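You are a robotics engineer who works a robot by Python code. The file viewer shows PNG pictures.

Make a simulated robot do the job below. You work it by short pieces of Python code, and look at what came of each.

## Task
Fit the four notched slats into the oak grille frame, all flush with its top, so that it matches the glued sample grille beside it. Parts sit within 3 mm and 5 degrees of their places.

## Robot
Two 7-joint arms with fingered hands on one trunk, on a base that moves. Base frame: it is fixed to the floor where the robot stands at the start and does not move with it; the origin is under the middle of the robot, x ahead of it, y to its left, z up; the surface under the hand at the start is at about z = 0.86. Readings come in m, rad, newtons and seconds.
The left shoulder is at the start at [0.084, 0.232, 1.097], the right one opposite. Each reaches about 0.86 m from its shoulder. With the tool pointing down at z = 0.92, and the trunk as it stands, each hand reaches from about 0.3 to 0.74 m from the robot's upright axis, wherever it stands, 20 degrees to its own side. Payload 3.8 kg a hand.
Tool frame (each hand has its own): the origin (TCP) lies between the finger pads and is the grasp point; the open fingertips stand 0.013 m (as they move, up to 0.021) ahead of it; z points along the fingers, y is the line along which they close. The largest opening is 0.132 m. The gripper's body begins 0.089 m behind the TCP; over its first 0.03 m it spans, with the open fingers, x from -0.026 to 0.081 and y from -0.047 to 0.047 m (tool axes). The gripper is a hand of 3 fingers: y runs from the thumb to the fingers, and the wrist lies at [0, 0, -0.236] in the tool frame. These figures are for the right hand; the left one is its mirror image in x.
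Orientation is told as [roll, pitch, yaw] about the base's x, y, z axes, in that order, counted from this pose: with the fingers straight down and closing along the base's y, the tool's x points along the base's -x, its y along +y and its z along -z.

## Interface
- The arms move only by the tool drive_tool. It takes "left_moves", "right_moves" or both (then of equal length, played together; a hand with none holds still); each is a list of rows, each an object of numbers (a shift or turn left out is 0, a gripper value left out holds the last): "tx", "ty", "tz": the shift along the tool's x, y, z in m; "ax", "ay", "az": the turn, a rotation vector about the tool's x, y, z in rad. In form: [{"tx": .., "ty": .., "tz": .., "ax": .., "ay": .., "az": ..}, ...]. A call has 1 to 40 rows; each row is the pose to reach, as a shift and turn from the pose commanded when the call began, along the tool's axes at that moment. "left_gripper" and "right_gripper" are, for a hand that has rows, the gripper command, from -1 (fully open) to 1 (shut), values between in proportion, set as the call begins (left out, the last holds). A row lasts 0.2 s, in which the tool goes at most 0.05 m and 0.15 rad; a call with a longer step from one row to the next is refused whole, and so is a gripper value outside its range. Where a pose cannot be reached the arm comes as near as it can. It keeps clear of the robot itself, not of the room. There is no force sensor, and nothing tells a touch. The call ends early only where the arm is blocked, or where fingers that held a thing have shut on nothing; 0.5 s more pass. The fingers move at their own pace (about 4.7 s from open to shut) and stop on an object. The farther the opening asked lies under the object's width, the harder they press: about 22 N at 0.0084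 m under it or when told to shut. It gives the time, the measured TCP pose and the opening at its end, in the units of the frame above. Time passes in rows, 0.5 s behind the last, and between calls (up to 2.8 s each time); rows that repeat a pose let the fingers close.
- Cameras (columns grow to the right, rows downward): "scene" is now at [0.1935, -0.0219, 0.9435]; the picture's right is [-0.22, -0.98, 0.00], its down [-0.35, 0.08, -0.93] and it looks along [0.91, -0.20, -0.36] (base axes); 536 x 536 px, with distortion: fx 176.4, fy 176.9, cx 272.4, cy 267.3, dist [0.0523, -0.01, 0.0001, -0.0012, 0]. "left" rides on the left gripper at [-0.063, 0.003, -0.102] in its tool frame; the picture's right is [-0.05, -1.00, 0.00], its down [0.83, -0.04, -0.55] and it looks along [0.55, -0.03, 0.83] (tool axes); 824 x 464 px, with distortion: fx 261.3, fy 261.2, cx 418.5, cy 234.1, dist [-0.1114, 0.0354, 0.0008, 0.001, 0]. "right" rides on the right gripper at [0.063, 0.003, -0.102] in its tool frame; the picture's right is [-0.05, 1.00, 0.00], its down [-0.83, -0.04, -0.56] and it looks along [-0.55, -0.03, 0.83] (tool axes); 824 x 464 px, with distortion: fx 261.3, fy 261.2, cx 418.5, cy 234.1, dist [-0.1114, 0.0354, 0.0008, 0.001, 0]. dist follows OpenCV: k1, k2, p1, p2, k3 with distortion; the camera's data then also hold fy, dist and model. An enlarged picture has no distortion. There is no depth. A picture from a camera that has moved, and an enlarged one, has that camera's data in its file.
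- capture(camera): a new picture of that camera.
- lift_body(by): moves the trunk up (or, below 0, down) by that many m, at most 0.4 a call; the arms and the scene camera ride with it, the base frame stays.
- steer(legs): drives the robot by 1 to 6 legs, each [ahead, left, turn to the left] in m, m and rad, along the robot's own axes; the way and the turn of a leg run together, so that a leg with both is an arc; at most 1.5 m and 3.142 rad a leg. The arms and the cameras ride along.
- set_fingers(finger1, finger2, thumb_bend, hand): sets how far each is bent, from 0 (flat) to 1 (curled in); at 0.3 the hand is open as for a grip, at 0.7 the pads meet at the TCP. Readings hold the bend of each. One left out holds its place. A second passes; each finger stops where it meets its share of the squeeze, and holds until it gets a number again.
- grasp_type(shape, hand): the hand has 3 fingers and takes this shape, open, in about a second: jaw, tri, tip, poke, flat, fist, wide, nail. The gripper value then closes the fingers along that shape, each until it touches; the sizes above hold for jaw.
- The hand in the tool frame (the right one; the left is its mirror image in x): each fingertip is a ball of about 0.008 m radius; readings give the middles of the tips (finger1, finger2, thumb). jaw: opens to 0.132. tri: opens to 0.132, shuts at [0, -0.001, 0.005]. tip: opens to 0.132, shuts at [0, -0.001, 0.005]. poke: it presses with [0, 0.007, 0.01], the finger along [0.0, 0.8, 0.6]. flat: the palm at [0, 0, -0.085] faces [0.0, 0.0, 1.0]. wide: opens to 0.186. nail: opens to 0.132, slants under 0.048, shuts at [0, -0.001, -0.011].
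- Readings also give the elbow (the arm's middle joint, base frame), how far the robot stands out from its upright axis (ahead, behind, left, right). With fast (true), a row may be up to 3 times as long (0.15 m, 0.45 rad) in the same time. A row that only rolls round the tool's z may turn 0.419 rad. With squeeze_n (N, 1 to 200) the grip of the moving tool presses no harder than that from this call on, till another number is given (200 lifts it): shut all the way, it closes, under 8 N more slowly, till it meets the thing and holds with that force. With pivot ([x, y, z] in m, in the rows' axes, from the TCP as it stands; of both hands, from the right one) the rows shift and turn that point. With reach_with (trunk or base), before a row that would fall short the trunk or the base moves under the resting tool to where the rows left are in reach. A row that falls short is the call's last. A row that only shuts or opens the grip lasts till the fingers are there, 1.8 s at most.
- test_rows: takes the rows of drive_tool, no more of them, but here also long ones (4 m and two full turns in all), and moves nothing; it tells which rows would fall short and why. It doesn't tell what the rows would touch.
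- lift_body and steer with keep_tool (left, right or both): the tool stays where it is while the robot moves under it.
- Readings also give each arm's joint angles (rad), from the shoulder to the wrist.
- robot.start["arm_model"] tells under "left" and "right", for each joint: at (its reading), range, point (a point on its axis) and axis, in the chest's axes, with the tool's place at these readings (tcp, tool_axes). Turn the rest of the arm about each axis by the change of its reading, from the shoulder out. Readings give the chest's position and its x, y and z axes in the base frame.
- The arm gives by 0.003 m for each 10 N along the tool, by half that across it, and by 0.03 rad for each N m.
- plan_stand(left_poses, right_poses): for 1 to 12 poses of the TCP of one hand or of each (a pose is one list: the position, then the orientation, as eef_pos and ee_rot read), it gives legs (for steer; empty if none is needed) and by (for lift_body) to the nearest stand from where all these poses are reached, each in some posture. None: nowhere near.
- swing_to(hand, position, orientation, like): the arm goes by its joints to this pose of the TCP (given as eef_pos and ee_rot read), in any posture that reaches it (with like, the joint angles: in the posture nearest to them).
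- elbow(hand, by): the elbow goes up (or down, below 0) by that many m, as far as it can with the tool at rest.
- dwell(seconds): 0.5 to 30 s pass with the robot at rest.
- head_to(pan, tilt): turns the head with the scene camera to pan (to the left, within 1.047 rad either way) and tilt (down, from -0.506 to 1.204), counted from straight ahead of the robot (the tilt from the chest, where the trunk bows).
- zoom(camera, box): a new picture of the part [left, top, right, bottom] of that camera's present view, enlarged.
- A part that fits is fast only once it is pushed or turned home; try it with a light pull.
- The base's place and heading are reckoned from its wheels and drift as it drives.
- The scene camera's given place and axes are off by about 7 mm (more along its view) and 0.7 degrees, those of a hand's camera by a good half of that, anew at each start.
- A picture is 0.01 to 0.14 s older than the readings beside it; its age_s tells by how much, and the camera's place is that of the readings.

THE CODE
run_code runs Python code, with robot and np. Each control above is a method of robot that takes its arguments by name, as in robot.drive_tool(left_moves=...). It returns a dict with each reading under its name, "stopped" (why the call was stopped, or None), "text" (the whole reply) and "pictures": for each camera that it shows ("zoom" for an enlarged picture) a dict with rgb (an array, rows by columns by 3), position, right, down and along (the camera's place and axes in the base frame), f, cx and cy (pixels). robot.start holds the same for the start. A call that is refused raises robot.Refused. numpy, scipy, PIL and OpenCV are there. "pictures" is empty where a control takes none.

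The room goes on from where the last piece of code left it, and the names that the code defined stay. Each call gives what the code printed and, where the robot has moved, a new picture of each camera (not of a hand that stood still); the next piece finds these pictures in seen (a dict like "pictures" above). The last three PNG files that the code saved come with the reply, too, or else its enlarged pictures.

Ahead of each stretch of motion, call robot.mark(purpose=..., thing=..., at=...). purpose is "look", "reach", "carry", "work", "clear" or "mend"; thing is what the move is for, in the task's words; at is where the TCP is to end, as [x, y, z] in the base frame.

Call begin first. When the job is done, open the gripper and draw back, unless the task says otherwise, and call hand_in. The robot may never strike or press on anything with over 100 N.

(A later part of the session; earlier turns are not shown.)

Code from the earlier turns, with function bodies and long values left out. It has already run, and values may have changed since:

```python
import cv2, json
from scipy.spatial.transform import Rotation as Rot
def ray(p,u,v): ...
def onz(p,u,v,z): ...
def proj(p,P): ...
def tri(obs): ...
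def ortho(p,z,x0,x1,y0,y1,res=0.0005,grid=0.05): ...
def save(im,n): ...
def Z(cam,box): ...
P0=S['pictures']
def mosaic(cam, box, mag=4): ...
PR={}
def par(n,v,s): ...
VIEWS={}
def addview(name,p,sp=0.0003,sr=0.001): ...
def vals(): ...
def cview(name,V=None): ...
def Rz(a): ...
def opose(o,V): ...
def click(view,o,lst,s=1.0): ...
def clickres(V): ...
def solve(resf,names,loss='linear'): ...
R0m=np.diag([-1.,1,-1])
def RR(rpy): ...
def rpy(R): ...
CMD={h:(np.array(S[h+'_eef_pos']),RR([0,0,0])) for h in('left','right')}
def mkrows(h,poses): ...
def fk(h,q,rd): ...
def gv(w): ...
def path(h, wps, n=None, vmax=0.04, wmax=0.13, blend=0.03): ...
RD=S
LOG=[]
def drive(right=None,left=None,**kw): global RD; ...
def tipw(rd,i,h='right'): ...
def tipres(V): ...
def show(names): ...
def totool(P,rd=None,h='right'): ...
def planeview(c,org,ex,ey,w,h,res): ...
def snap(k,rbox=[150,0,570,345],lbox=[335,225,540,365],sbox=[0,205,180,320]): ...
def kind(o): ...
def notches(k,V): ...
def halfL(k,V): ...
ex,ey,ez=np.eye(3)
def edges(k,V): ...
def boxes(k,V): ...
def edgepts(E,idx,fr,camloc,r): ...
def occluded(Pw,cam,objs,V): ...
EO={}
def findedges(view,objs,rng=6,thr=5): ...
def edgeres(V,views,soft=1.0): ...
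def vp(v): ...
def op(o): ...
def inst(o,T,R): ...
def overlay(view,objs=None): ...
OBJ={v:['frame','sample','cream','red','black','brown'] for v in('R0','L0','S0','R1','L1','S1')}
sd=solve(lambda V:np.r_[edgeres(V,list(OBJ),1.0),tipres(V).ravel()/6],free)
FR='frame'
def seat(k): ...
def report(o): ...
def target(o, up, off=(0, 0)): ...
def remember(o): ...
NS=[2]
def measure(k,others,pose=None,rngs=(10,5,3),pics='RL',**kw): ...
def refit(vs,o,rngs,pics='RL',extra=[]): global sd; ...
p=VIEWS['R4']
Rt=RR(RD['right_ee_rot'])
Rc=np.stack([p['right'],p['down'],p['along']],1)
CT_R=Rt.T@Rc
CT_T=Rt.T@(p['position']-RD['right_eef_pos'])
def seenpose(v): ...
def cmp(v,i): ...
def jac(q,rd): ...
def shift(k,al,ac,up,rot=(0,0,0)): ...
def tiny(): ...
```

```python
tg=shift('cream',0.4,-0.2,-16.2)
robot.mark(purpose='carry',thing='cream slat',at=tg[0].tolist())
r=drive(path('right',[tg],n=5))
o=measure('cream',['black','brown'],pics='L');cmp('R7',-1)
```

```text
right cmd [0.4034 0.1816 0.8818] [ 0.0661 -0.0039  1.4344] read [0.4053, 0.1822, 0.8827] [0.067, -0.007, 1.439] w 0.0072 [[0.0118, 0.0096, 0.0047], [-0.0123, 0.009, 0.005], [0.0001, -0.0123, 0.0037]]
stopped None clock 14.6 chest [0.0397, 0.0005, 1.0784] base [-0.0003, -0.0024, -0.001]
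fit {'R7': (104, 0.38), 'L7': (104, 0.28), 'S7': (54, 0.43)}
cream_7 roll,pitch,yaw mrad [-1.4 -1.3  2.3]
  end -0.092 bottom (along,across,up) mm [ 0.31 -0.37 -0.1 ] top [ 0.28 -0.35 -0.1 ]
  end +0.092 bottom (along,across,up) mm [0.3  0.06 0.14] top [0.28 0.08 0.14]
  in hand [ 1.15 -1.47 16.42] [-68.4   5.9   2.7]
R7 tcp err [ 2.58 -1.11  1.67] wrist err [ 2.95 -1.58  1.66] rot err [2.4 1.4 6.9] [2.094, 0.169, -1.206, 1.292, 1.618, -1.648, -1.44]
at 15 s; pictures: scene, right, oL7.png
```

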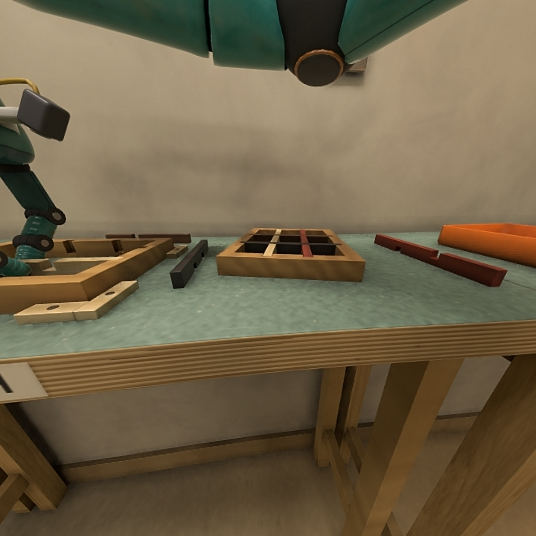

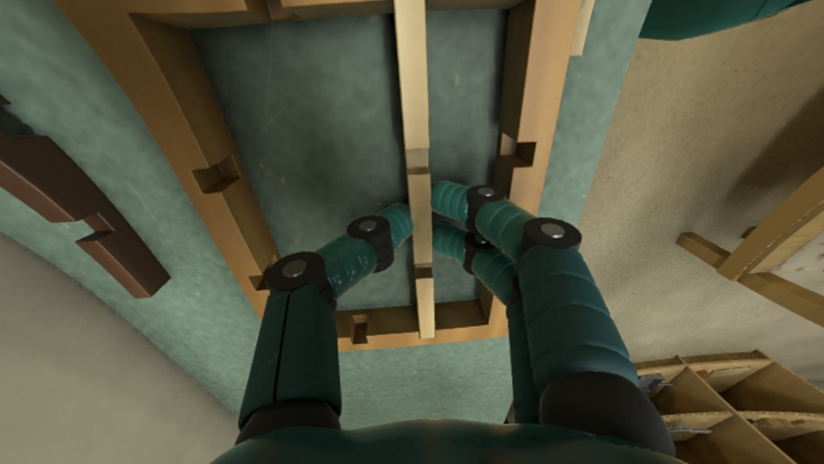

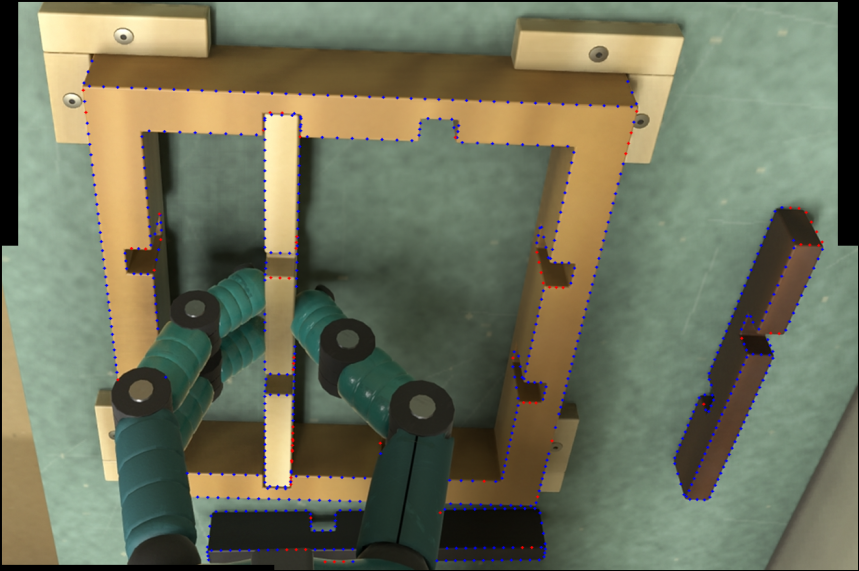

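```python
def onplane(c,u,v,p0,n):
    d=ray(c,u,v);return c['position']+d*((p0-c['position'])@n)/(d@n)
pt,Rt=seenpose('R2')
for nme,v,u,w,x in[('thPIP','R2',524,876,0.0108),('thPIP','L2',652,770,-0.0108),('thPIP outer','L2',705,772,-0.0100),('thDIP','R2',755,745,0.0096),('fPIP','R2',1321,758,0.0206),('fPIP','L2',185,719,-0.0206),('fPIP outer','L2',137,722,-0.02),('fDIP','R2',1113,642,0.0199)]:
    print(nme,v,(Rt.T@(onplane(cview(v),u,w,pt+Rt[:,0]*x,Rt[:,0])-pt)).round(4))
V=vals();Rb,Tb=opose('brown',V)
for v,u,w in[('L1',1415,580),('L1',1250,886),('L1',1045,1308),('R2',22,812),('R2',285,1130),('R1',1300,1062),('R1',1690,1057)]:
    P=onz(cview(v),u,w,V['z0']);print(v,P.round(4),(Rb.T@(P-Tb)).round(4))
MLw=mosaic('left',[480,250,620,464],5);MRw=mosaic('right',[0,130,300,464],2);MSw=mosaic('scene',[60,120,300,250],3)
def stretch(im):
    g=cv2.cvtColor(im,cv2.COLOR_RGB2GRAY).astype(np.float32);g=cv2.GaussianBlur(g,(0,0),2);return g-cv2.GaussianBlur(g,(0,0),14)
a=Z('left',[505,330,565,400]);save(a['rgb'],'a.png')
a=Z('left',[330,290,560,464]);save(a['rgb'],'b.png')
```

```text
thPIP R2 [ 0.0108 -0.0409 -0.0434]
thPIP L2 [-0.0108 -0.0426 -0.0409]
thPIP outer L2 [-0.01   -0.0524 -0.0405]
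thDIP R2 [ 0.0096 -0.0207 -0.0169]
fPIP R2 [ 0.0206  0.0407 -0.0422]
fPIP L2 [-0.0206  0.0418 -0.0397]
fPIP outer L2 [-0.02    0.0503 -0.0402]
fDIP R2 [ 0.0199  0.0271 -0.0121]
L1 [0.6264 0.1191 0.8602] [-0.0009 -0.0556  0.    ]
L1 [ 0.6053 -0.0185  0.8602] [-0.1402 -0.0557  0.    ]
L1 [ 0.5666 -0.3311  0.8602] [-0.455  -0.0651  0.    ]
R2 [0.6354 0.1921 0.8602] [ 0.0726 -0.0533  0.    ]
R2 [0.6543 0.3277 0.8602] [ 0.2095 -0.0514  0.    ]
R1 [0.6157 0.0431 0.8602] [-0.0776 -0.0566  0.    ]
R1 [0.6339 0.1781 0.8602] [ 0.0586 -0.054   0.    ]
at 15 s; pictures: a.png, b.png
```

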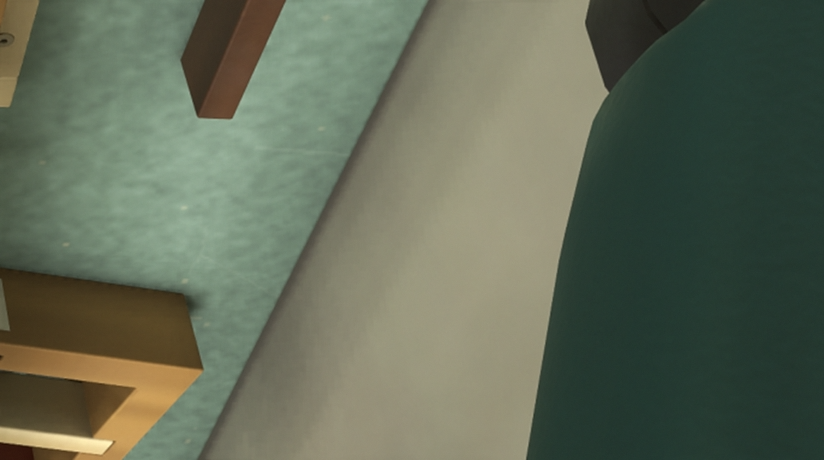

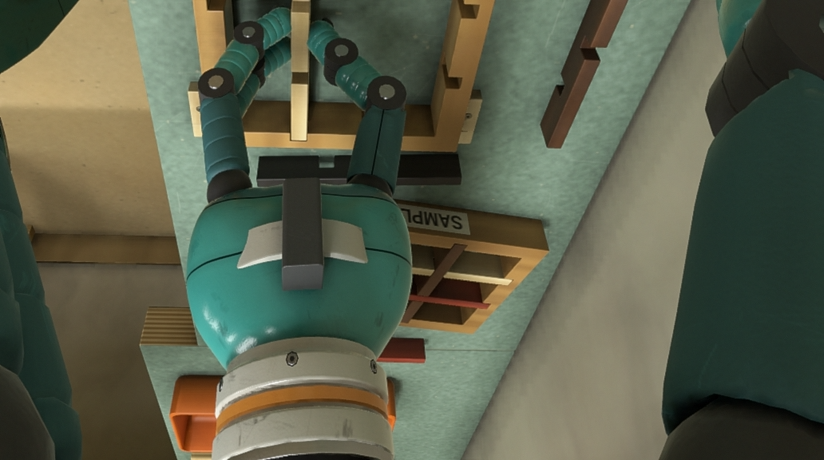

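```python
wd=np.array([0.6543-0.5666,0.3277+0.3311,0]);wd/=np.linalg.norm(wd);wn=np.array([wd[1],-wd[0],0]);w0=np.array([0.6264,0.1191,0.8602]);print(np.arctan2(wd[1],wd[0]))
def withcam(M,v):
    c=cview(v);q=dict(M);q.update({k:c[k] for k in('position','right','down','along')});return q
cl,cr_,cs=withcam(MLw,'L7'),withcam(MRw,'R7'),withcam(MSw,'S7')
ML9=withcam(mosaic('left',[660,0,824,464],2),'L7')
r0=withcam(P0['right'],'R0');s0=withcam(P0['scene'],'S0')
def sweep(c1,c2,al,up,w,h):
    out=[]
    for off in np.arange(-0.02,0.061,0.004):
        o_=w0+wd*al+wn*off+[0,0,up]
        a_,b_=[stretch(planeview(c,o_,-wd,-ez,w,h,0.001))[10:-10,10:-10] for c in(c1,c2)]
        out.append(np.corrcoef(a_.ravel(),b_.ravel())[0,1])
    print(np.round(out,2), 'best',np.arange(-0.02,0.061,0.004)[np.argmax(out)].round(3))
    return np.hstack([planeview(c,w0+wd*al+wn*0.01+[0,0,up],-wd,-ez,w,h,0.001) for c in(c1,c2)])
i1=sweep(r0,s0,-0.27,0.10,240,140);i2=sweep(cr_,ML9,0.17,0.08,240,100)
a=Z('scene',[120,430,220,500]);save(a['rgb'],'a.png');SK=withcam(a,'S7')
save(cv2.resize(((np.vstack([i1,i2]).astype(float)-110)*4).clip(0,255).astype(np.uint8),None,fx=1.5,fy=1.5),'b.png')
```

```text
1.4384535959746958
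[ 0.14  0.23  0.33  0.45  0.58  0.7   0.76  0.73  0.64  0.54  0.42  0.31
  0.22  0.15  0.1   0.07  0.06  0.04  0.03  0.01 -0.01] best 0.004
[ 0.05 -0.01 -0.07 -0.11 -0.14 -0.13 -0.09 -0.02  0.04  0.09  0.1   0.09
  0.06  0.02 -0.01 -0.03 -0.03 -0.03 -0.01 -0.    0.  ] best 0.02
at 15 s; pictures: a.png, b.png
```

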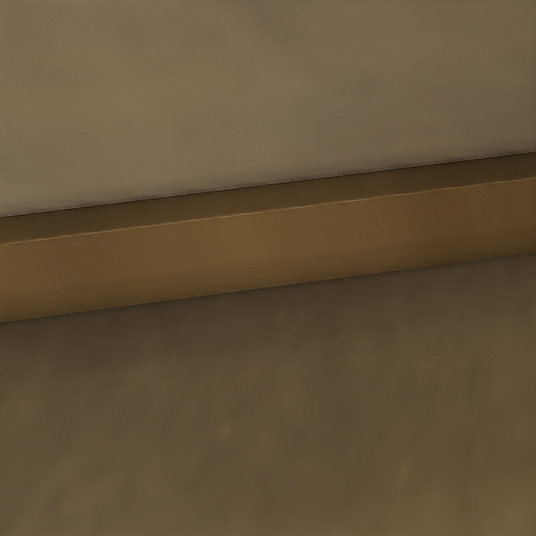

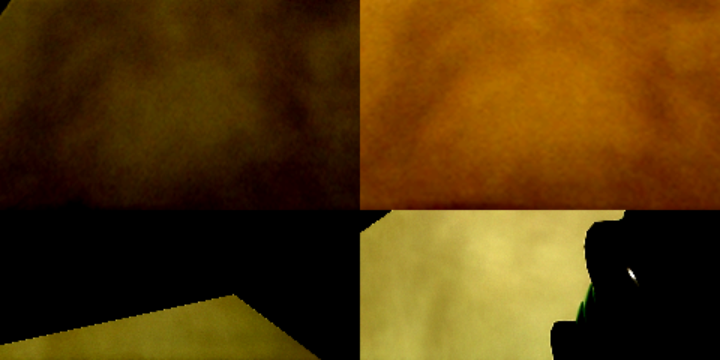

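```python
V=vals();Rb,Tb=opose('brown',V)
Rgb=RR([-0.04,0,V['brownr']-0.004])
hb=Tb+Rb@[0,0.004,0]-[0.0028,-0.0008,0];hb[2]=0.902
p0,R0_=CMD['right']
rp=path('right',[(p0+[0,0,0.036],R0_),(hb+[-0.012,0,0.016],Rgb),(hb,Rgb)],vmax=0.03,blend=0.018)
print(len(rp),[p.round(3).tolist() for p,_ in rp])
print(robot.test_rows(right_moves=mkrows('right',rp+[(hb-[0,0,0.026],Rgb)]))['text'])
robot.mark(purpose='clear',thing='cream slat',at=(p0+[0,0,0.036]).tolist())
r=drive([CMD['right']],right_gripper=gv(0.020))
robot.mark(purpose='reach',thing='brown slat',at=hb.tolist())
r=drive(rp);print(r['right_joint angles'],r['right_elbow'])
```

```text
11 [[0.403, 0.182, 0.886], [0.403, 0.182, 0.9], [0.41, 0.179, 0.915], [0.433, 0.171, 0.918], [0.458, 0.163, 0.918], [0.483, 0.154, 0.918], [0.508, 0.145, 0.918], [0.534, 0.136, 0.918], [0.553, 0.131, 0.913], [0.562, 0.13, 0.906], [0.565, 0.13, 0.902]]
every row is in reach
right fingertips at the last pose, as now bent (base frame): [[0.556, 0.119, 0.871], [0.559, 0.143, 0.871], [0.578, 0.127, 0.873]]
right cmd [0.4034 0.1816 0.8818] [ 0.0661 -0.0039  1.4344] read [0.4046, 0.182, 0.8824] [0.065, -0.005, 1.44] w 0.0204 [[0.0118, 0.0178, 0.0046], [-0.012, 0.0169, 0.0053], [0.0001, -0.0189, 0.0042]]
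stopped None clock 15.7 chest [0.0398, 0.0005, 1.0783] base [-0.0003, -0.0024, -0.001]
right cmd [0.5649 0.1299 0.902 ] [-0.04    0.      1.4139] read [0.5652, 0.1289, 0.9027] [-0.041, 0.003, 1.416] w 0.0209 [[0.0118, 0.0178, 0.0046], [-0.0126, 0.0179, 0.0051], [0.0001, -0.0189, 0.0042]]
stopped None clock 18.4 chest [0.0399, 0.0005, 1.0782] base [-0.0003, -0.0024, -0.001]
[2.154, 0.168, -1.223, 0.766, 1.527, -1.653, -1.93] [0.3871, -0.1138, 1.1095]
at 18 s; pictures: scene, right
```

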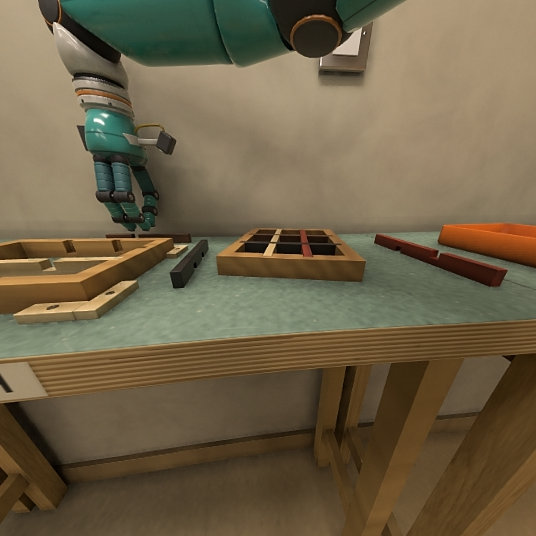

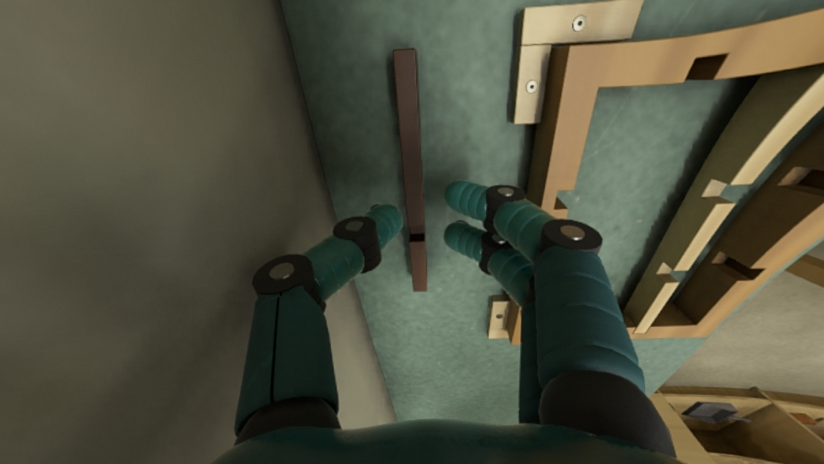

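```python
import os
def newframe():
    global FR
    n=f'frame_{NS[0]}'
    for k,s_ in(('x',0.001),('y',0.001),('r',0.005)): par(n+k,PR[FR+k][0],s_)
    FR=n
def look(objs,free,rngs=(10,5,3),pics='',**kw):
    global sd
    NS[0]+=1;vs=snap(NS[0],**kw);newframe()
    for v in vs:
        OBJ[v]=[FR]+objs;prev=[u for u in EO if u[0]==v[0] and u!=v][-1]
        for a_,b_ in zip(vp(v),vp(prev)): PR[a_][0]=PR[b_][0]*0.5;PR[a_][2]*=2
    for rng in rngs:
        for v in vs: findedges(v,OBJ[v],rng)
        sd=solve(lambda V:edgeres(V,vs,max(1.0,rng/4)),sum([vp(v) for v in vs]+[op(x) for x in free+[FR]],[]))
    print('fit',{v:({x:len(K) for x,K in EO[v].items()},round(float(np.median(np.abs(edgeres(vals(),[v],0)))),2)) for v in vs});show(op(FR))
    for v in vs:
        os.rename(f'M{v}.png',f'M{v}.keep')
        if v[0] in pics: save(cv2.resize(overlay(v),None,fx=0.65,fy=0.65,interpolation=cv2.INTER_AREA),f'o{v}.png')
    if not pics: tiny()
    return vs
vs=look(['cream_7','brown','black'],['cream_7'],rngs=(16,10,5,3),rbox=[370,10,824,345],lbox=[335,225,570,400],pics='L')
report('cream_7');cmp(vs[0],-1)
pt,Rt=seenpose(vs[0]);print('tcp in brown frame',Rb.T@(pt-Tb),rpy(Rt),V['brownr'])
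```

```text
fit {'R8': ({'frame_8': 227, 'cream_7': 159, 'brown': 84}, 0.36), 'L8': ({'frame_8': 427, 'cream_7': 117, 'brown': 103, 'black': 132}, 0.23), 'S8': ({'frame_8': 246, 'cream_7': 66, 'brown': 74, 'black': 17}, 0.33)}
frame_8x 428.26±0.05; frame_8y 178.52±0.05; frame_8r -131.20±0.37
cream_7 roll,pitch,yaw mrad [ 0.6 -0.6  1.4]
  end -0.092 bottom (along,across,up) mm [ 0.38 -0.21  0.01] top [ 0.37 -0.23  0.01]
  end +0.092 bottom (along,across,up) mm [0.38 0.04 0.12] top [0.37 0.03 0.12]
R8 tcp err [ 2.37 -1.    0.79] wrist err [ 2.41 -0.16  0.8 ] rot err [-3.7  0.1  3.9] [2.154, 0.168, -1.223, 0.766, 1.527, -1.653, -1.93]
tcp in brown frame [-0.00026442  0.00439652  0.04259351] [-0.04042698  0.00370234  1.41779211] 1.4178696030220994
at 18 s; pictures: oL8.png
```

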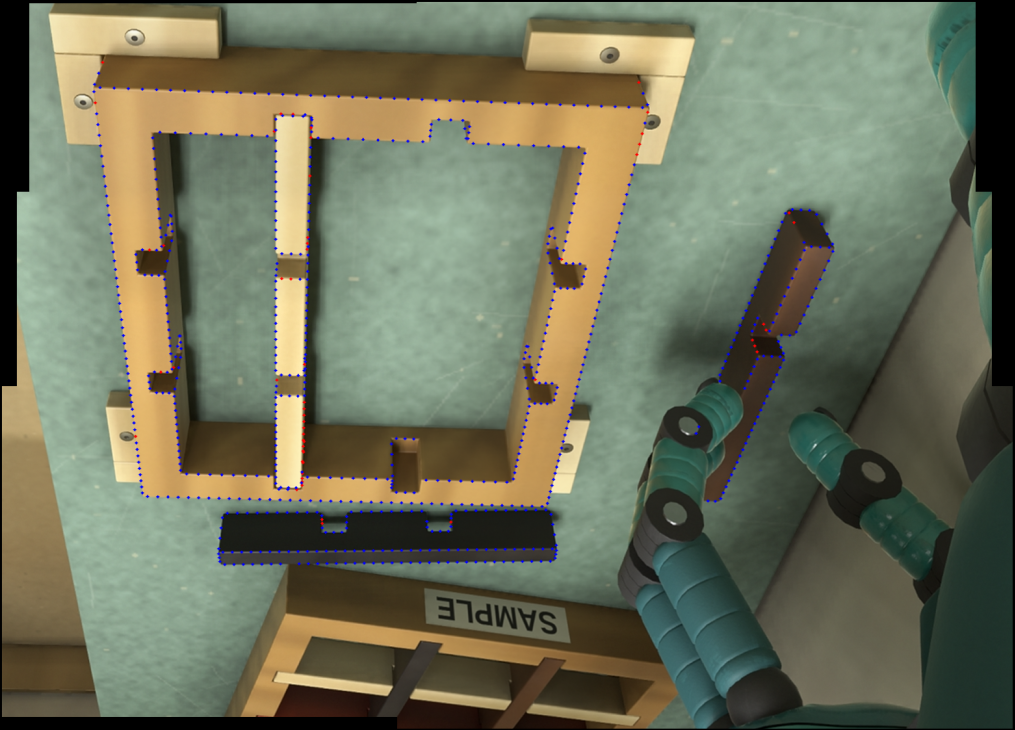

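```python
p2_,R2_=seenpose('R2');X,e=tri([(cview('R2'),755,745),(cview('S2'),195,68)]);print('thDIP',(R2_.T@(X-p2_)).round(4),e)
p1_,R1_=seenpose('R1');c1,c2=cview('R1'),cview('S1')
for n,a,b in[('thumbDIP',(c1,185,748),(c2,519,296)),('f1DIP',(c1,717,641),(c2,249,320)),('f1PIP',(c1,930,768),(c2,239,145)),('thumbtip',(c1,280,731),(c2,425,384)),('f1tip',(c1,578,655),(c2,274,392))]:
    X,e=tri([a,b]);print(n,(R1_.T@(X-p1_)).round(4),e)
for nme,u,w,z in[('thDIP L',537,642,-0.0157),('f2DIP L',287,579,-0.0105),('f2PIP L',185,719,-0.0405)]:
    print(nme,(R2_.T@(onplane(cview('L2'),u,w,p2_+R2_[:,2]*z,R2_[:,2])-p2_)).round(4))
for v,o_ in(('R2','cream_2'),('R4','cream_4')):
    p_,R_=seenpose(v);Ro,To=opose(o_,vals());print(R_.T@(To-p_),Rot.from_matrix(R0m@R_.T@Ro).as_euler('xyz'))
tiny()
```

```text
thDIP [ 0.0083 -0.0215 -0.0144] [0.0002 0.0002]
thumbDIP [ 0.0082 -0.0319 -0.0145] [0.0001 0.0001]
f1DIP [ 0.0187  0.0405 -0.0104] [0.0002 0.0002]
f1PIP [ 0.0194  0.0505 -0.0427] [0.0002 0.0002]
thumbtip [-0.0013 -0.0229  0.0053] [0.0002 0.0002]
f1tip [0.0103 0.0252 0.0051] [0.0005 0.0005]
thDIP L [-0.0125 -0.0214 -0.0157]
f2DIP L [-0.0225  0.0275 -0.0105]
f2PIP L [-0.0218  0.0416 -0.0405]
[-0.00043973 -0.00063349  0.01732726] [-0.06542527  0.0026629   0.00105959]
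[-0.00045992 -0.00055308  0.01735595] [-0.06026104  0.00294045  0.00089188]
at 18 s; pictures: t.png
```

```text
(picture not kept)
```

```python
gb=CMD['right'][0]+(Tb+Rb@[0.0017,0.0006,0.0186]-pt)
robot.mark(purpose='reach',thing='brown slat',at=gb.tolist())
r=drive(path('right',[(gb+[0,0,0.015],Rgb),(gb,Rgb)],n=5,blend=0.003))
r=drive([(gb,Rgb)],right_gripper=1,squeeze_n=14)
a=Z('left',[470,270,580,370]);save(a['rgb'],'a.png')
```

```text
right cmd [0.5689 0.1312 0.878 ] [-0.04    0.      1.4139] read [0.571, 0.1297, 0.8775] [-0.041, 0.003, 1.416] w 0.0209 [[0.0118, 0.0178, 0.0046], [-0.0126, 0.0179, 0.0051], [0.0001, -0.0189, 0.0042]]
stopped None clock 19.9 chest [0.0399, 0.0004, 1.0782] base [-0.0003, -0.0024, -0.001]
right cmd [0.5689 0.1312 0.878 ] [-0.04    0.      1.4139] read [0.5709, 0.13, 0.8777] [-0.041, 0.003, 1.416] w 0.0075 [[0.0115, 0.0094, 0.0048], [-0.0121, 0.0102, 0.0048], [0.0003, -0.0119, 0.0031]]
stopped None clock 21.4 chest [0.0399, 0.0005, 1.0781] base [-0.0003, -0.0024, -0.001]
at 21 s; pictures: scene, right, a.png
```

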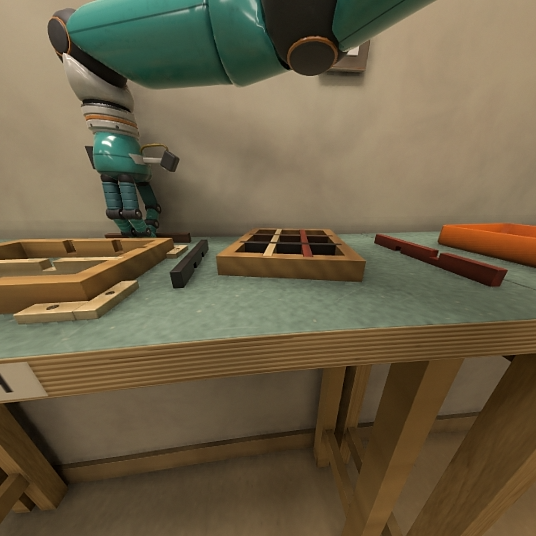

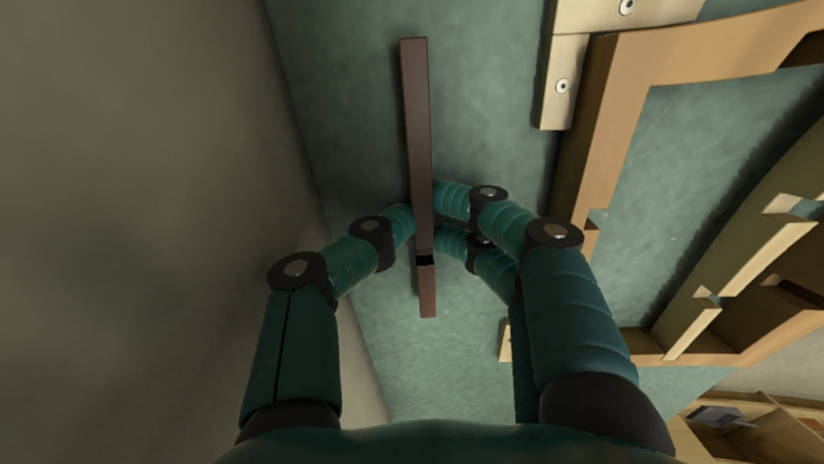

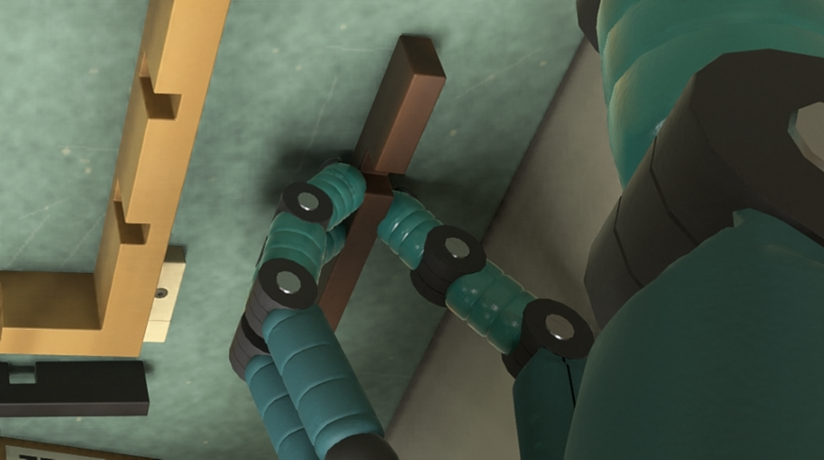

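```python
inst('brown_9',Tb,Rb@Rot.from_euler('x',-0.08).as_matrix())
vs=look(['cream_7','brown_9','black'],['brown_9'],rngs=(12,8,5,3),rbox=[370,10,824,370],lbox=[335,225,570,400],pics='')
pt,Rt=seenpose(vs[0]);Ro,To=opose('brown_9',vals());IH=(Rt.T@Ro,Rt.T@(To-pt))
show(op('brown_9'));print(IH[1],Rot.from_matrix(R0m@IH[0]).as_euler('xyz'));cmp(vs[0],-1)
```

```text
fit {'R9': ({'frame_9': 168, 'cream_7': 129, 'brown_9': 86}, 0.34), 'L9': ({'frame_9': 427, 'cream_7': 117, 'brown_9': 78, 'black': 132}, 0.21), 'S9': ({'frame_9': 246, 'cream_7': 67, 'brown_9': 43, 'black': 17}, 0.37)}
frame_9x 428.25±0.03; frame_9y 178.52±0.04; frame_9r -131.21±0.37
brown_9x 571.86±0.07; brown_9y 128.36±0.09; brown_9r 1422.41±0.64; brown_9z 861.23±0.07; brown_9roll -107.05±2.53; brown_9pitch 2.87±1.13
[0.00146567 0.00028282 0.01770763] [-0.06641093 -0.00096929  0.00547998]
R9 tcp err [ 2.76 -1.3   0.92] wrist err [ 2.74 -0.46  0.93] rot err [-3.7 -0.1  3. ] [2.121, 0.145, -1.234, 0.737, 1.503, -1.62, -1.948]
at 21 s; pictures: t.png
```

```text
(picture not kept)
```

```python
def hoverpose(k,up,terr=(2.6,-1.2,0.9),rerr=(0,0,4)):
    Rs,Ts=seat(k);Rt=Rs@IH[0].T;p=Ts+[0,0,up]-Rt@IH[1]
    return p-np.array(terr)/1000,Rot.from_rotvec(-np.array(rerr)/1000).as_matrix()@Rt
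remember('brown_9')
hp,hR=hoverpose('brown',0.0215,rerr=(0,0,5.5));print(hp,rpy(hR))
rp=path('right',[(gb+[-0.004,0,0.048],Rgb),(hp+[0,0,0.022],hR),(hp,hR)],vmax=0.026,wmax=0.14,blend=0.018)
print(len(rp))
for p,R in rp[:7]:
    ends=[p+R@(IH[1]+IH[0]@[x,0,0]) for x in(-0.072,0.072)];print([(round(float((w0-e)@wn),3),round(float(e[2]),3)) for e in ends],round(rpy(R)[2],2))
print(robot.test_rows(right_moves=mkrows('right',rp))['text'])
robot.mark(purpose='carry',thing='brown slat',at=(hp-[0,0,0.0215]).tolist())
r=drive(rp)
o=measure('brown',['black','cream_7'],pics='RL',rngs=(14,8,5,3),rbox=[150,0,640,345]);cmp(f'R{NS[0]}',-1)
```

```text
[0.43084711 0.20781508 0.90444411] [ 0.06640468  0.0013308  -0.14210999]
17
[(0.06, 0.865), (0.057, 0.865)] 1.41
[(0.061, 0.877), (0.058, 0.877)] 1.41
[(0.064, 0.897), (0.06, 0.897)] 1.41
[(0.078, 0.908), (0.063, 0.908)] 1.33
[(0.101, 0.908), (0.066, 0.909)] 1.19
[(0.123, 0.907), (0.07, 0.91)] 1.05
[(0.145, 0.907), (0.074, 0.91)] 0.91
every row is in reach
right fingertips at the last pose, as now bent (base frame): [[0.422, 0.219, 0.9], [0.445, 0.216, 0.9], [0.43, 0.196, 0.901]]
right cmd [0.4308 0.2078 0.9044] [ 0.0664  0.0013 -0.1421] read [0.4326, 0.2082, 0.9042] [0.065, 0.001, -0.146] w 0.0077 [[0.0115, 0.0094, 0.0048], [-0.0121, 0.0102, 0.0048], [0.0003, -0.0119, 0.0031]]
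stopped None clock 25.3 chest [0.0399, 0.0002, 1.0791] base [-0.0003, -0.0024, -0.001]
fit {'R10': (78, 0.41), 'L10': (93, 0.21), 'S10': (54, 0.32)}
brown_10 roll,pitch,yaw mrad [ 3.6  1.2 -6.3]
  end -0.072 bottom (along,across,up) mm [-2.3   0.24 21.46] top [-2.28  0.17 21.46]
  end +0.072 bottom (along,across,up) mm [-2.31 -0.68 21.3 ] top [-2.29 -0.74 21.29]
  in hand [ 2.72 -1.34 16.58] [-61.4   0.7   8.4]
R10 tcp err [ 0.32 -1.08  0.71] wrist err [ 0.4  -0.94  0.72] rot err [-0.6  0.4 -1.1] [2.161, 0.129, -1.211, 1.168, 1.593, -1.6, 0.075]
at 25 s; pictures: scene, right, oR10.png, oL10.png
```

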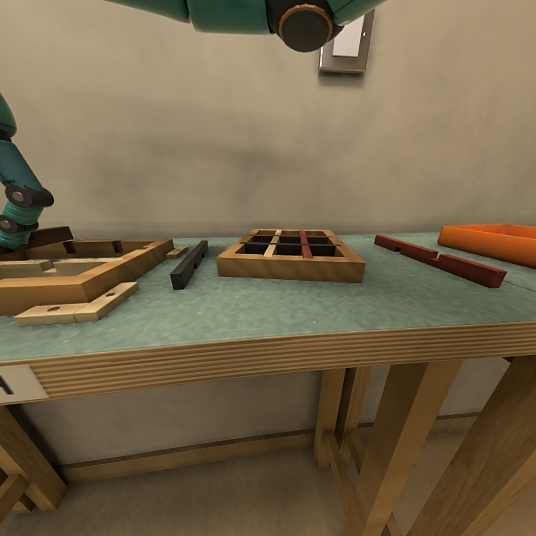

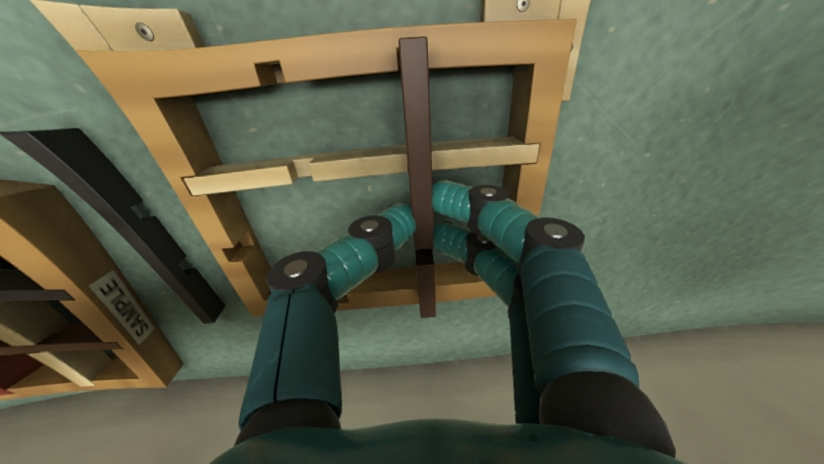

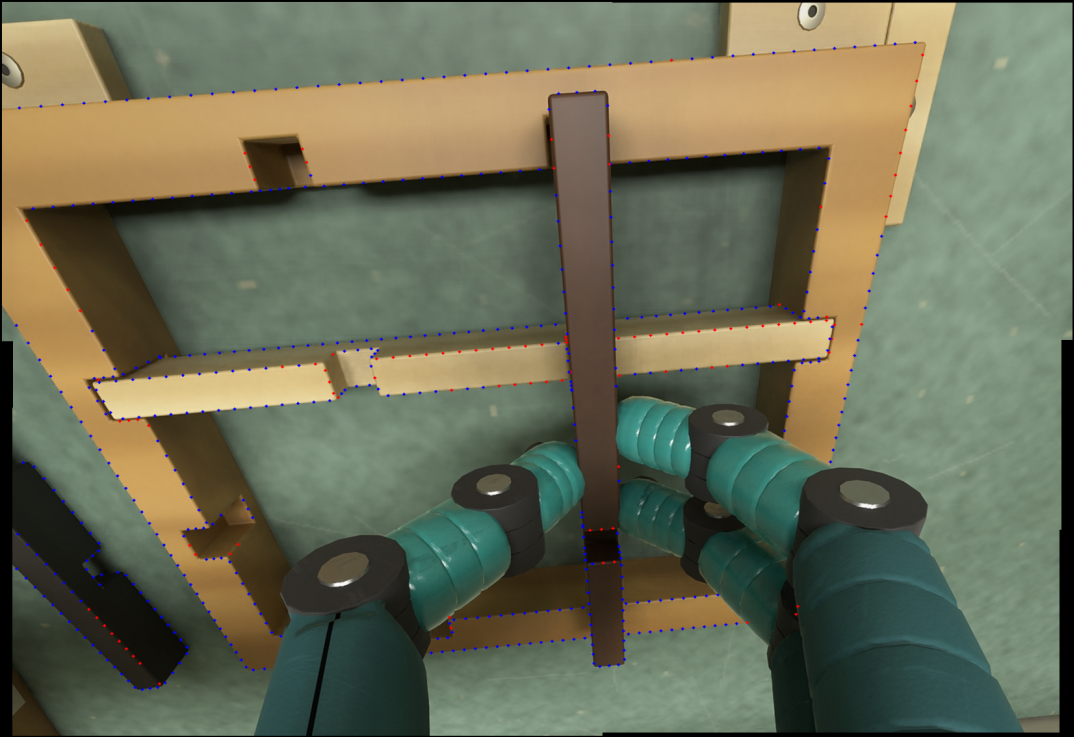

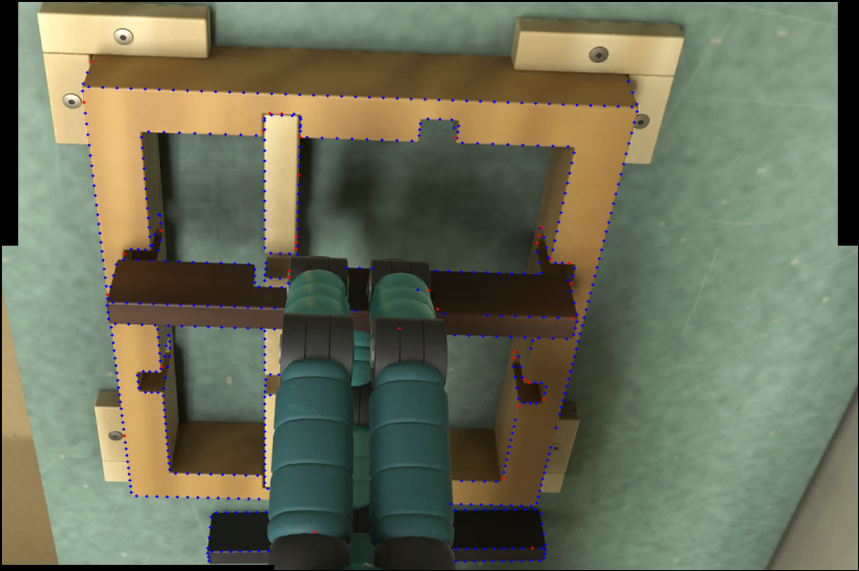

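```python
r=drive(path('right',[shift('brown',1.9,0.35,-2.6,(0,0,6.3))],n=3))
o=measure('brown',['black','cream_7'],pics='',rbox=[150,0,640,345]);cmp(f'R{NS[0]}',-1);tiny()
```

```text
right cmd [0.4328 0.2079 0.9018] [ 0.0664  0.0013 -0.1358] read [0.4343, 0.2061, 0.903] [0.066, 0.002, -0.134] w 0.0077 [[0.0115, 0.0094, 0.0048], [-0.0121, 0.0102, 0.0048], [0.0003, -0.0119, 0.0031]]
stopped None clock 25.9 chest [0.04, 0.0002, 1.0791] base [-0.0003, -0.0024, -0.001]
fit {'R11': (84, 0.42), 'L11': (94, 0.2), 'S11': (52, 0.32)}
brown_11 roll,pitch,yaw mrad [5.6 2.  2.4]
  end -0.072 bottom (along,across,up) mm [-1.17 -0.38 19.59] top [-1.14 -0.48 19.59]
  end +0.072 bottom (along,across,up) mm [-1.17 -0.04 19.3 ] top [-1.14 -0.14 19.3 ]
  in hand [ 3.54  0.49 17.44] [-60.4   0.3   5.2]
R11 tcp err [-0.47 -1.44  1.36] wrist err [-0.21 -1.47  1.36] rot err [0.1 1.  2. ] [2.157, 0.129, -1.211, 1.166, 1.592, -1.599, 0.063]
at 26 s; pictures: scene, t.png
```

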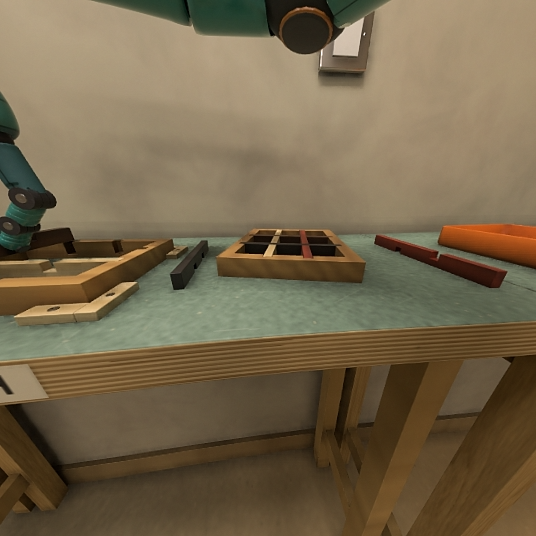

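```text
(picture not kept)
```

```python
r=drive([shift('brown',0.95,0.25,-0.4),shift('brown',0.95,0.25,-1.6),shift('brown',0.95,0.25,-3.4)])
o=measure('brown',['black','cream_7'],pics='',rbox=[150,0,640,345]);cmp(f'R{NS[0]}',-1);tiny()
```

```text
right cmd [0.4338 0.208  0.8984] [ 0.0664  0.0013 -0.1358] read [0.4351, 0.207, 0.8993] [0.066, 0.002, -0.134] w 0.0077 [[0.0115, 0.0094, 0.0048], [-0.0121, 0.0102, 0.0048], [0.0003, -0.0119, 0.0031]]
stopped None clock 26.8 chest [0.04, 0.0002, 1.0791] base [-0.0003, -0.0024, -0.001]
fit {'R12': (84, 0.41), 'L12': (84, 0.19), 'S12': (50, 0.33)}
brown_12 roll,pitch,yaw mrad [5.8 2.3 2.2]
  end -0.072 bottom (along,across,up) mm [ 0.32 -0.49 16.46] top [ 0.37 -0.6  16.46]
  end +0.072 bottom (along,across,up) mm [ 0.32 -0.17 16.13] top [ 0.37 -0.27 16.13]
  in hand [ 2.71 -0.58 16.81] [-60.2   0.6   5. ]
R12 tcp err [ 0.06 -1.88  1.58] wrist err [ 0.33 -1.96  1.58] rot err [0.3 1.  2. ] [2.152, 0.129, -1.215, 1.162, 1.587, -1.595, 0.059]
at 27 s; pictures: scene, right, t.png
```

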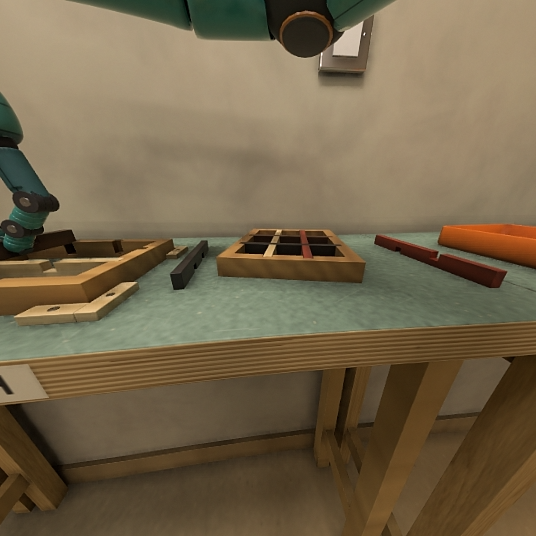

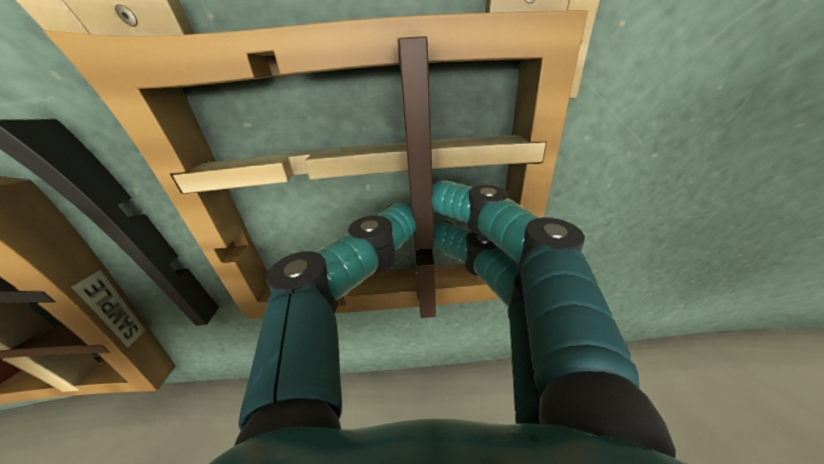

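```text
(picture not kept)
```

```python
r=drive(path('right',[shift('brown',-0.2,0.5,-2),shift('brown',-0.2,0.5,-10)],n=4,blend=0.001))
o=measure('brown',['black','cream_7'],pics='',rbox=[150,0,640,345]);cmp(f'R{NS[0]}',-1);tiny()
```

```text
right cmd [0.4336 0.2086 0.8884] [ 0.0664  0.0013 -0.1358] read [0.4346, 0.207, 0.8897] [0.066, 0.002, -0.134] w 0.0078 [[0.0115, 0.0094, 0.0048], [-0.0121, 0.0102, 0.0048], [0.0003, -0.0119, 0.0031]]
stopped None clock 27.7 chest [0.04, 0.0002, 1.0791] base [-0.0003, -0.0024, -0.001]
fit {'R13': (83, 0.48), 'L13': (84, 0.21), 'S13': (35, 0.35)}
brown_13 roll,pitch,yaw mrad [ 3.2  0.6 -0.3]
  end -0.072 bottom (along,across,up) mm [-0.3   0.33  6.27] top [-0.29  0.27  6.27]
  end +0.072 bottom (along,across,up) mm [-0.3   0.28  6.18] top [-0.29  0.22  6.18]
  in hand [ 2.85  0.09 17.33] [-62.8  -1.2   2.6]
R13 tcp err [-0.42 -1.63  1.51] wrist err [-0.21 -1.51  1.52] rot err [-0.5  0.8  1.6] [2.135, 0.122, -1.223, 1.166, 1.574, -1.583, 0.061]
at 28 s; pictures: scene, right, t.png
```

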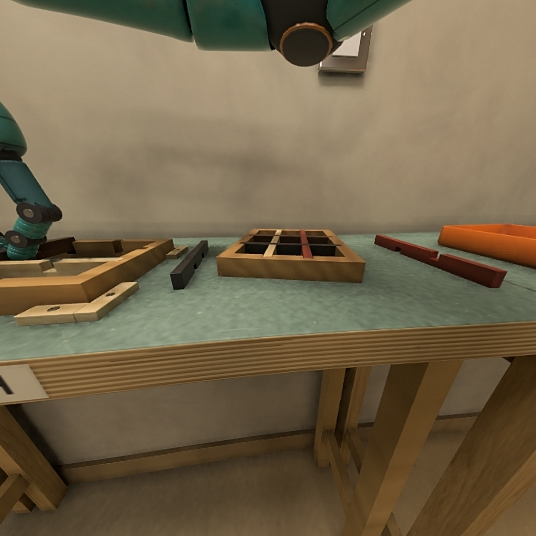

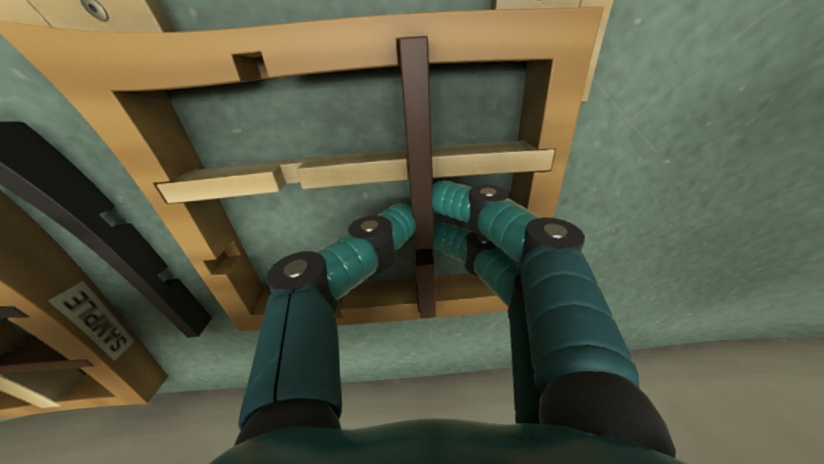

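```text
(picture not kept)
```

```python
tg=shift('brown',0.3,0,-7.0)
robot.mark(purpose='work',thing='brown slat',at=tg[0].tolist())
r=drive(path('right',[tg],n=3))
o=measure('brown',['black','cream_7'],pics='L',rbox=[150,0,640,345]);cmp(f'R{NS[0]}',-1);BR=o
```

```text
right cmd [0.4339 0.2085 0.8814] [ 0.0664  0.0013 -0.1358] read [0.4348, 0.2077, 0.8836] [0.066, 0.002, -0.134] w 0.0079 [[0.0115, 0.0094, 0.0048], [-0.0121, 0.0102, 0.0048], [0.0003, -0.0119, 0.0031]]
stopped None clock 28.5 chest [0.04, 0.0002, 1.0791] base [-0.0003, -0.0024, -0.001]
fit {'R14': (75, 0.59), 'L14': (70, 0.22), 'S14': (29, 0.34)}
brown_14 roll,pitch,yaw mrad [-0.3 -1.1 -2.3]
  end -0.072 bottom (along,across,up) mm [-0.83  0.5   0.06] top [-0.85  0.51  0.06]
  end +0.072 bottom (along,across,up) mm [-0.83  0.17  0.21] top [-0.85  0.17  0.21]
  in hand [ 3.48 -0.6  17.28] [-66.3  -3.    0.7]
R14 tcp err [-0.53 -1.44  2.06] wrist err [-0.1  -1.21  2.08] rot err [-1.   1.7  0.9] [2.124, 0.12, -1.229, 1.166, 1.566, -1.576, 0.061]
at 28 s; pictures: scene, right, oL14.png
```

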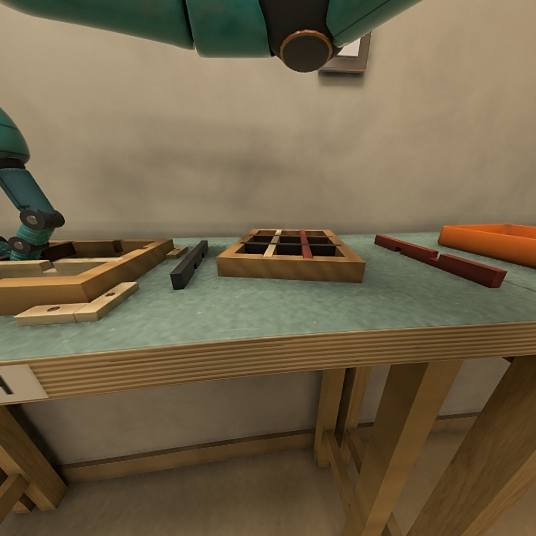

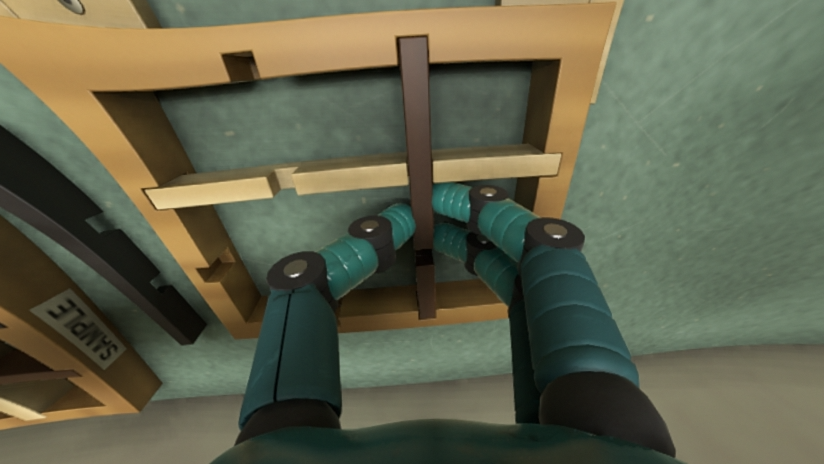

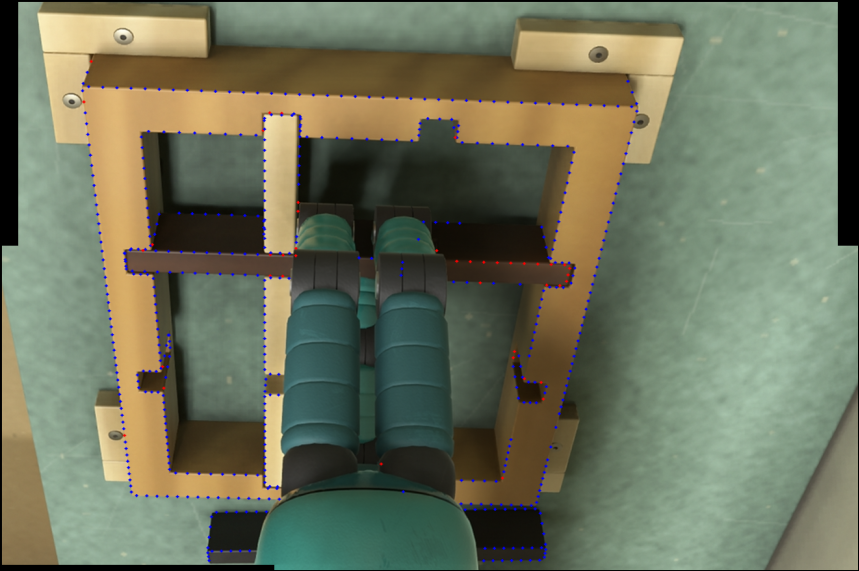

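```python
M=mosaic('scene',[215,215,515,300],4);addview('Sx',M,0.001,0.003);old=[PR[k][0] for k in op('red')]
for rng in(6,3):
    findedges('Sx',['sample','red'],rng);sd=solve(lambda V:edgeres(V,['Sx']),vp('Sx')+op('red'))
dd=np.array([PR[k][0] for k in op('red')])-old;print('red change',dd);del EO['Sx']
for k,v in zip(op('red'),old): PR[k][0]=v
assert np.abs(dd[:2]).max()<0.0015
V=vals();Rr,Tr=opose('red',V);Rgr=RR([0,0,V['redr']-0.002])
gr=Tr+Rr@[-0.0017,0,0.0186]-np.array([0.6,-1.6,1.0])/1000
p0,R0_=CMD['right']
rp=path('right',[(p0+[0,0,0.048],R0_),(gr+[0,0,0.052],Rgr),(gr+[0,0,0.016],Rgr)],vmax=0.038,blend=0.024)
rp=rp[:-1]+[(gr+[0,0,dz],Rgr) for dz in(0.012,0.004,0)]
print(len(rp),[p.round(3).tolist() for p,_ in rp[:4]+rp[-7:]])
print(robot.test_rows(right_moves=mkrows('right',rp))['text'])
robot.mark(purpose='clear',thing='brown slat',at=(p0+[0,0,0.04]).tolist())
r=drive([CMD['right']],right_gripper=gv(0.022))
robot.mark(purpose='reach',thing='red slat',at=gr.tolist())
r=drive(rp);tiny()
```

```text
red change [-2.84863743e-05 -1.04871464e-04  1.26259783e-03]
21 [[0.434, 0.209, 0.887], [0.434, 0.209, 0.906], [0.433, 0.198, 0.926], [0.429, 0.166, 0.929], [0.384, -0.229, 0.93], [0.38, -0.264, 0.929], [0.378, -0.281, 0.916], [0.378, -0.283, 0.9], [0.378, -0.283, 0.89], [0.378, -0.283, 0.882], [0.378, -0.283, 0.878]]
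every row is in reach
right fingertips at the last pose, as now bent (base frame): [[0.369, -0.272, 0.873], [0.393, -0.276, 0.873], [0.378, -0.296, 0.875]]
right cmd [0.4339 0.2085 0.8814] [ 0.0664  0.0013 -0.1358] read [0.4345, 0.2087, 0.8825] [0.066, 0.002, -0.134] w 0.0227 [[0.0115, 0.0183, 0.0051], [-0.0118, 0.0176, 0.005], [0.0006, -0.02, 0.0035]]
stopped None clock 29.6 chest [0.04, 0.0002, 1.0791] base [-0.0003, -0.0024, -0.001]
right cmd [ 0.3781 -0.283   0.8778] [ 0.      0.     -0.1605] read [0.3786, -0.284, 0.878] [0.004, 0.001, -0.159] w 0.0224 [[0.0121, 0.0182, 0.0053], [-0.0126, 0.019, 0.0051], [0.0006, -0.02, 0.0035]]
stopped None clock 34.1 chest [0.0399, 0.0002, 1.0795] base [-0.0003, -0.0024, -0.001]
at 34 s; pictures: scene, right, t.png
```

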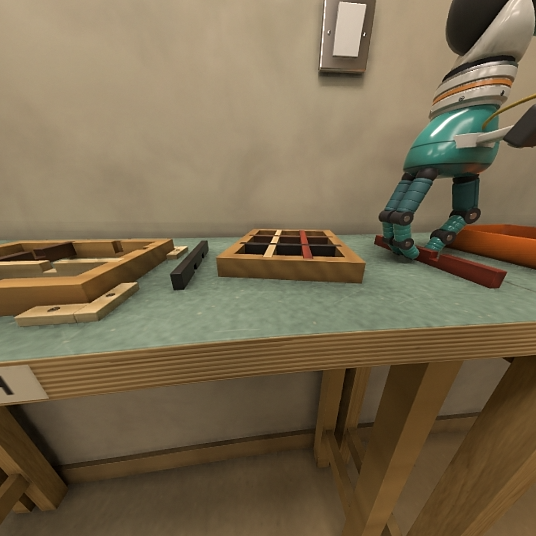

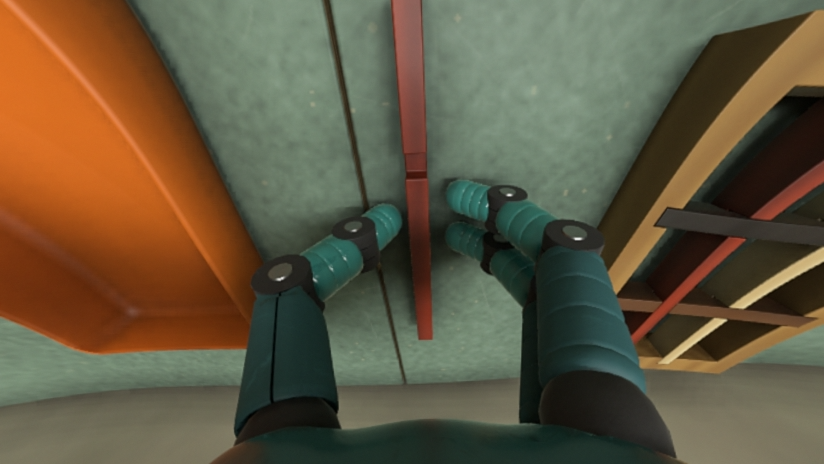

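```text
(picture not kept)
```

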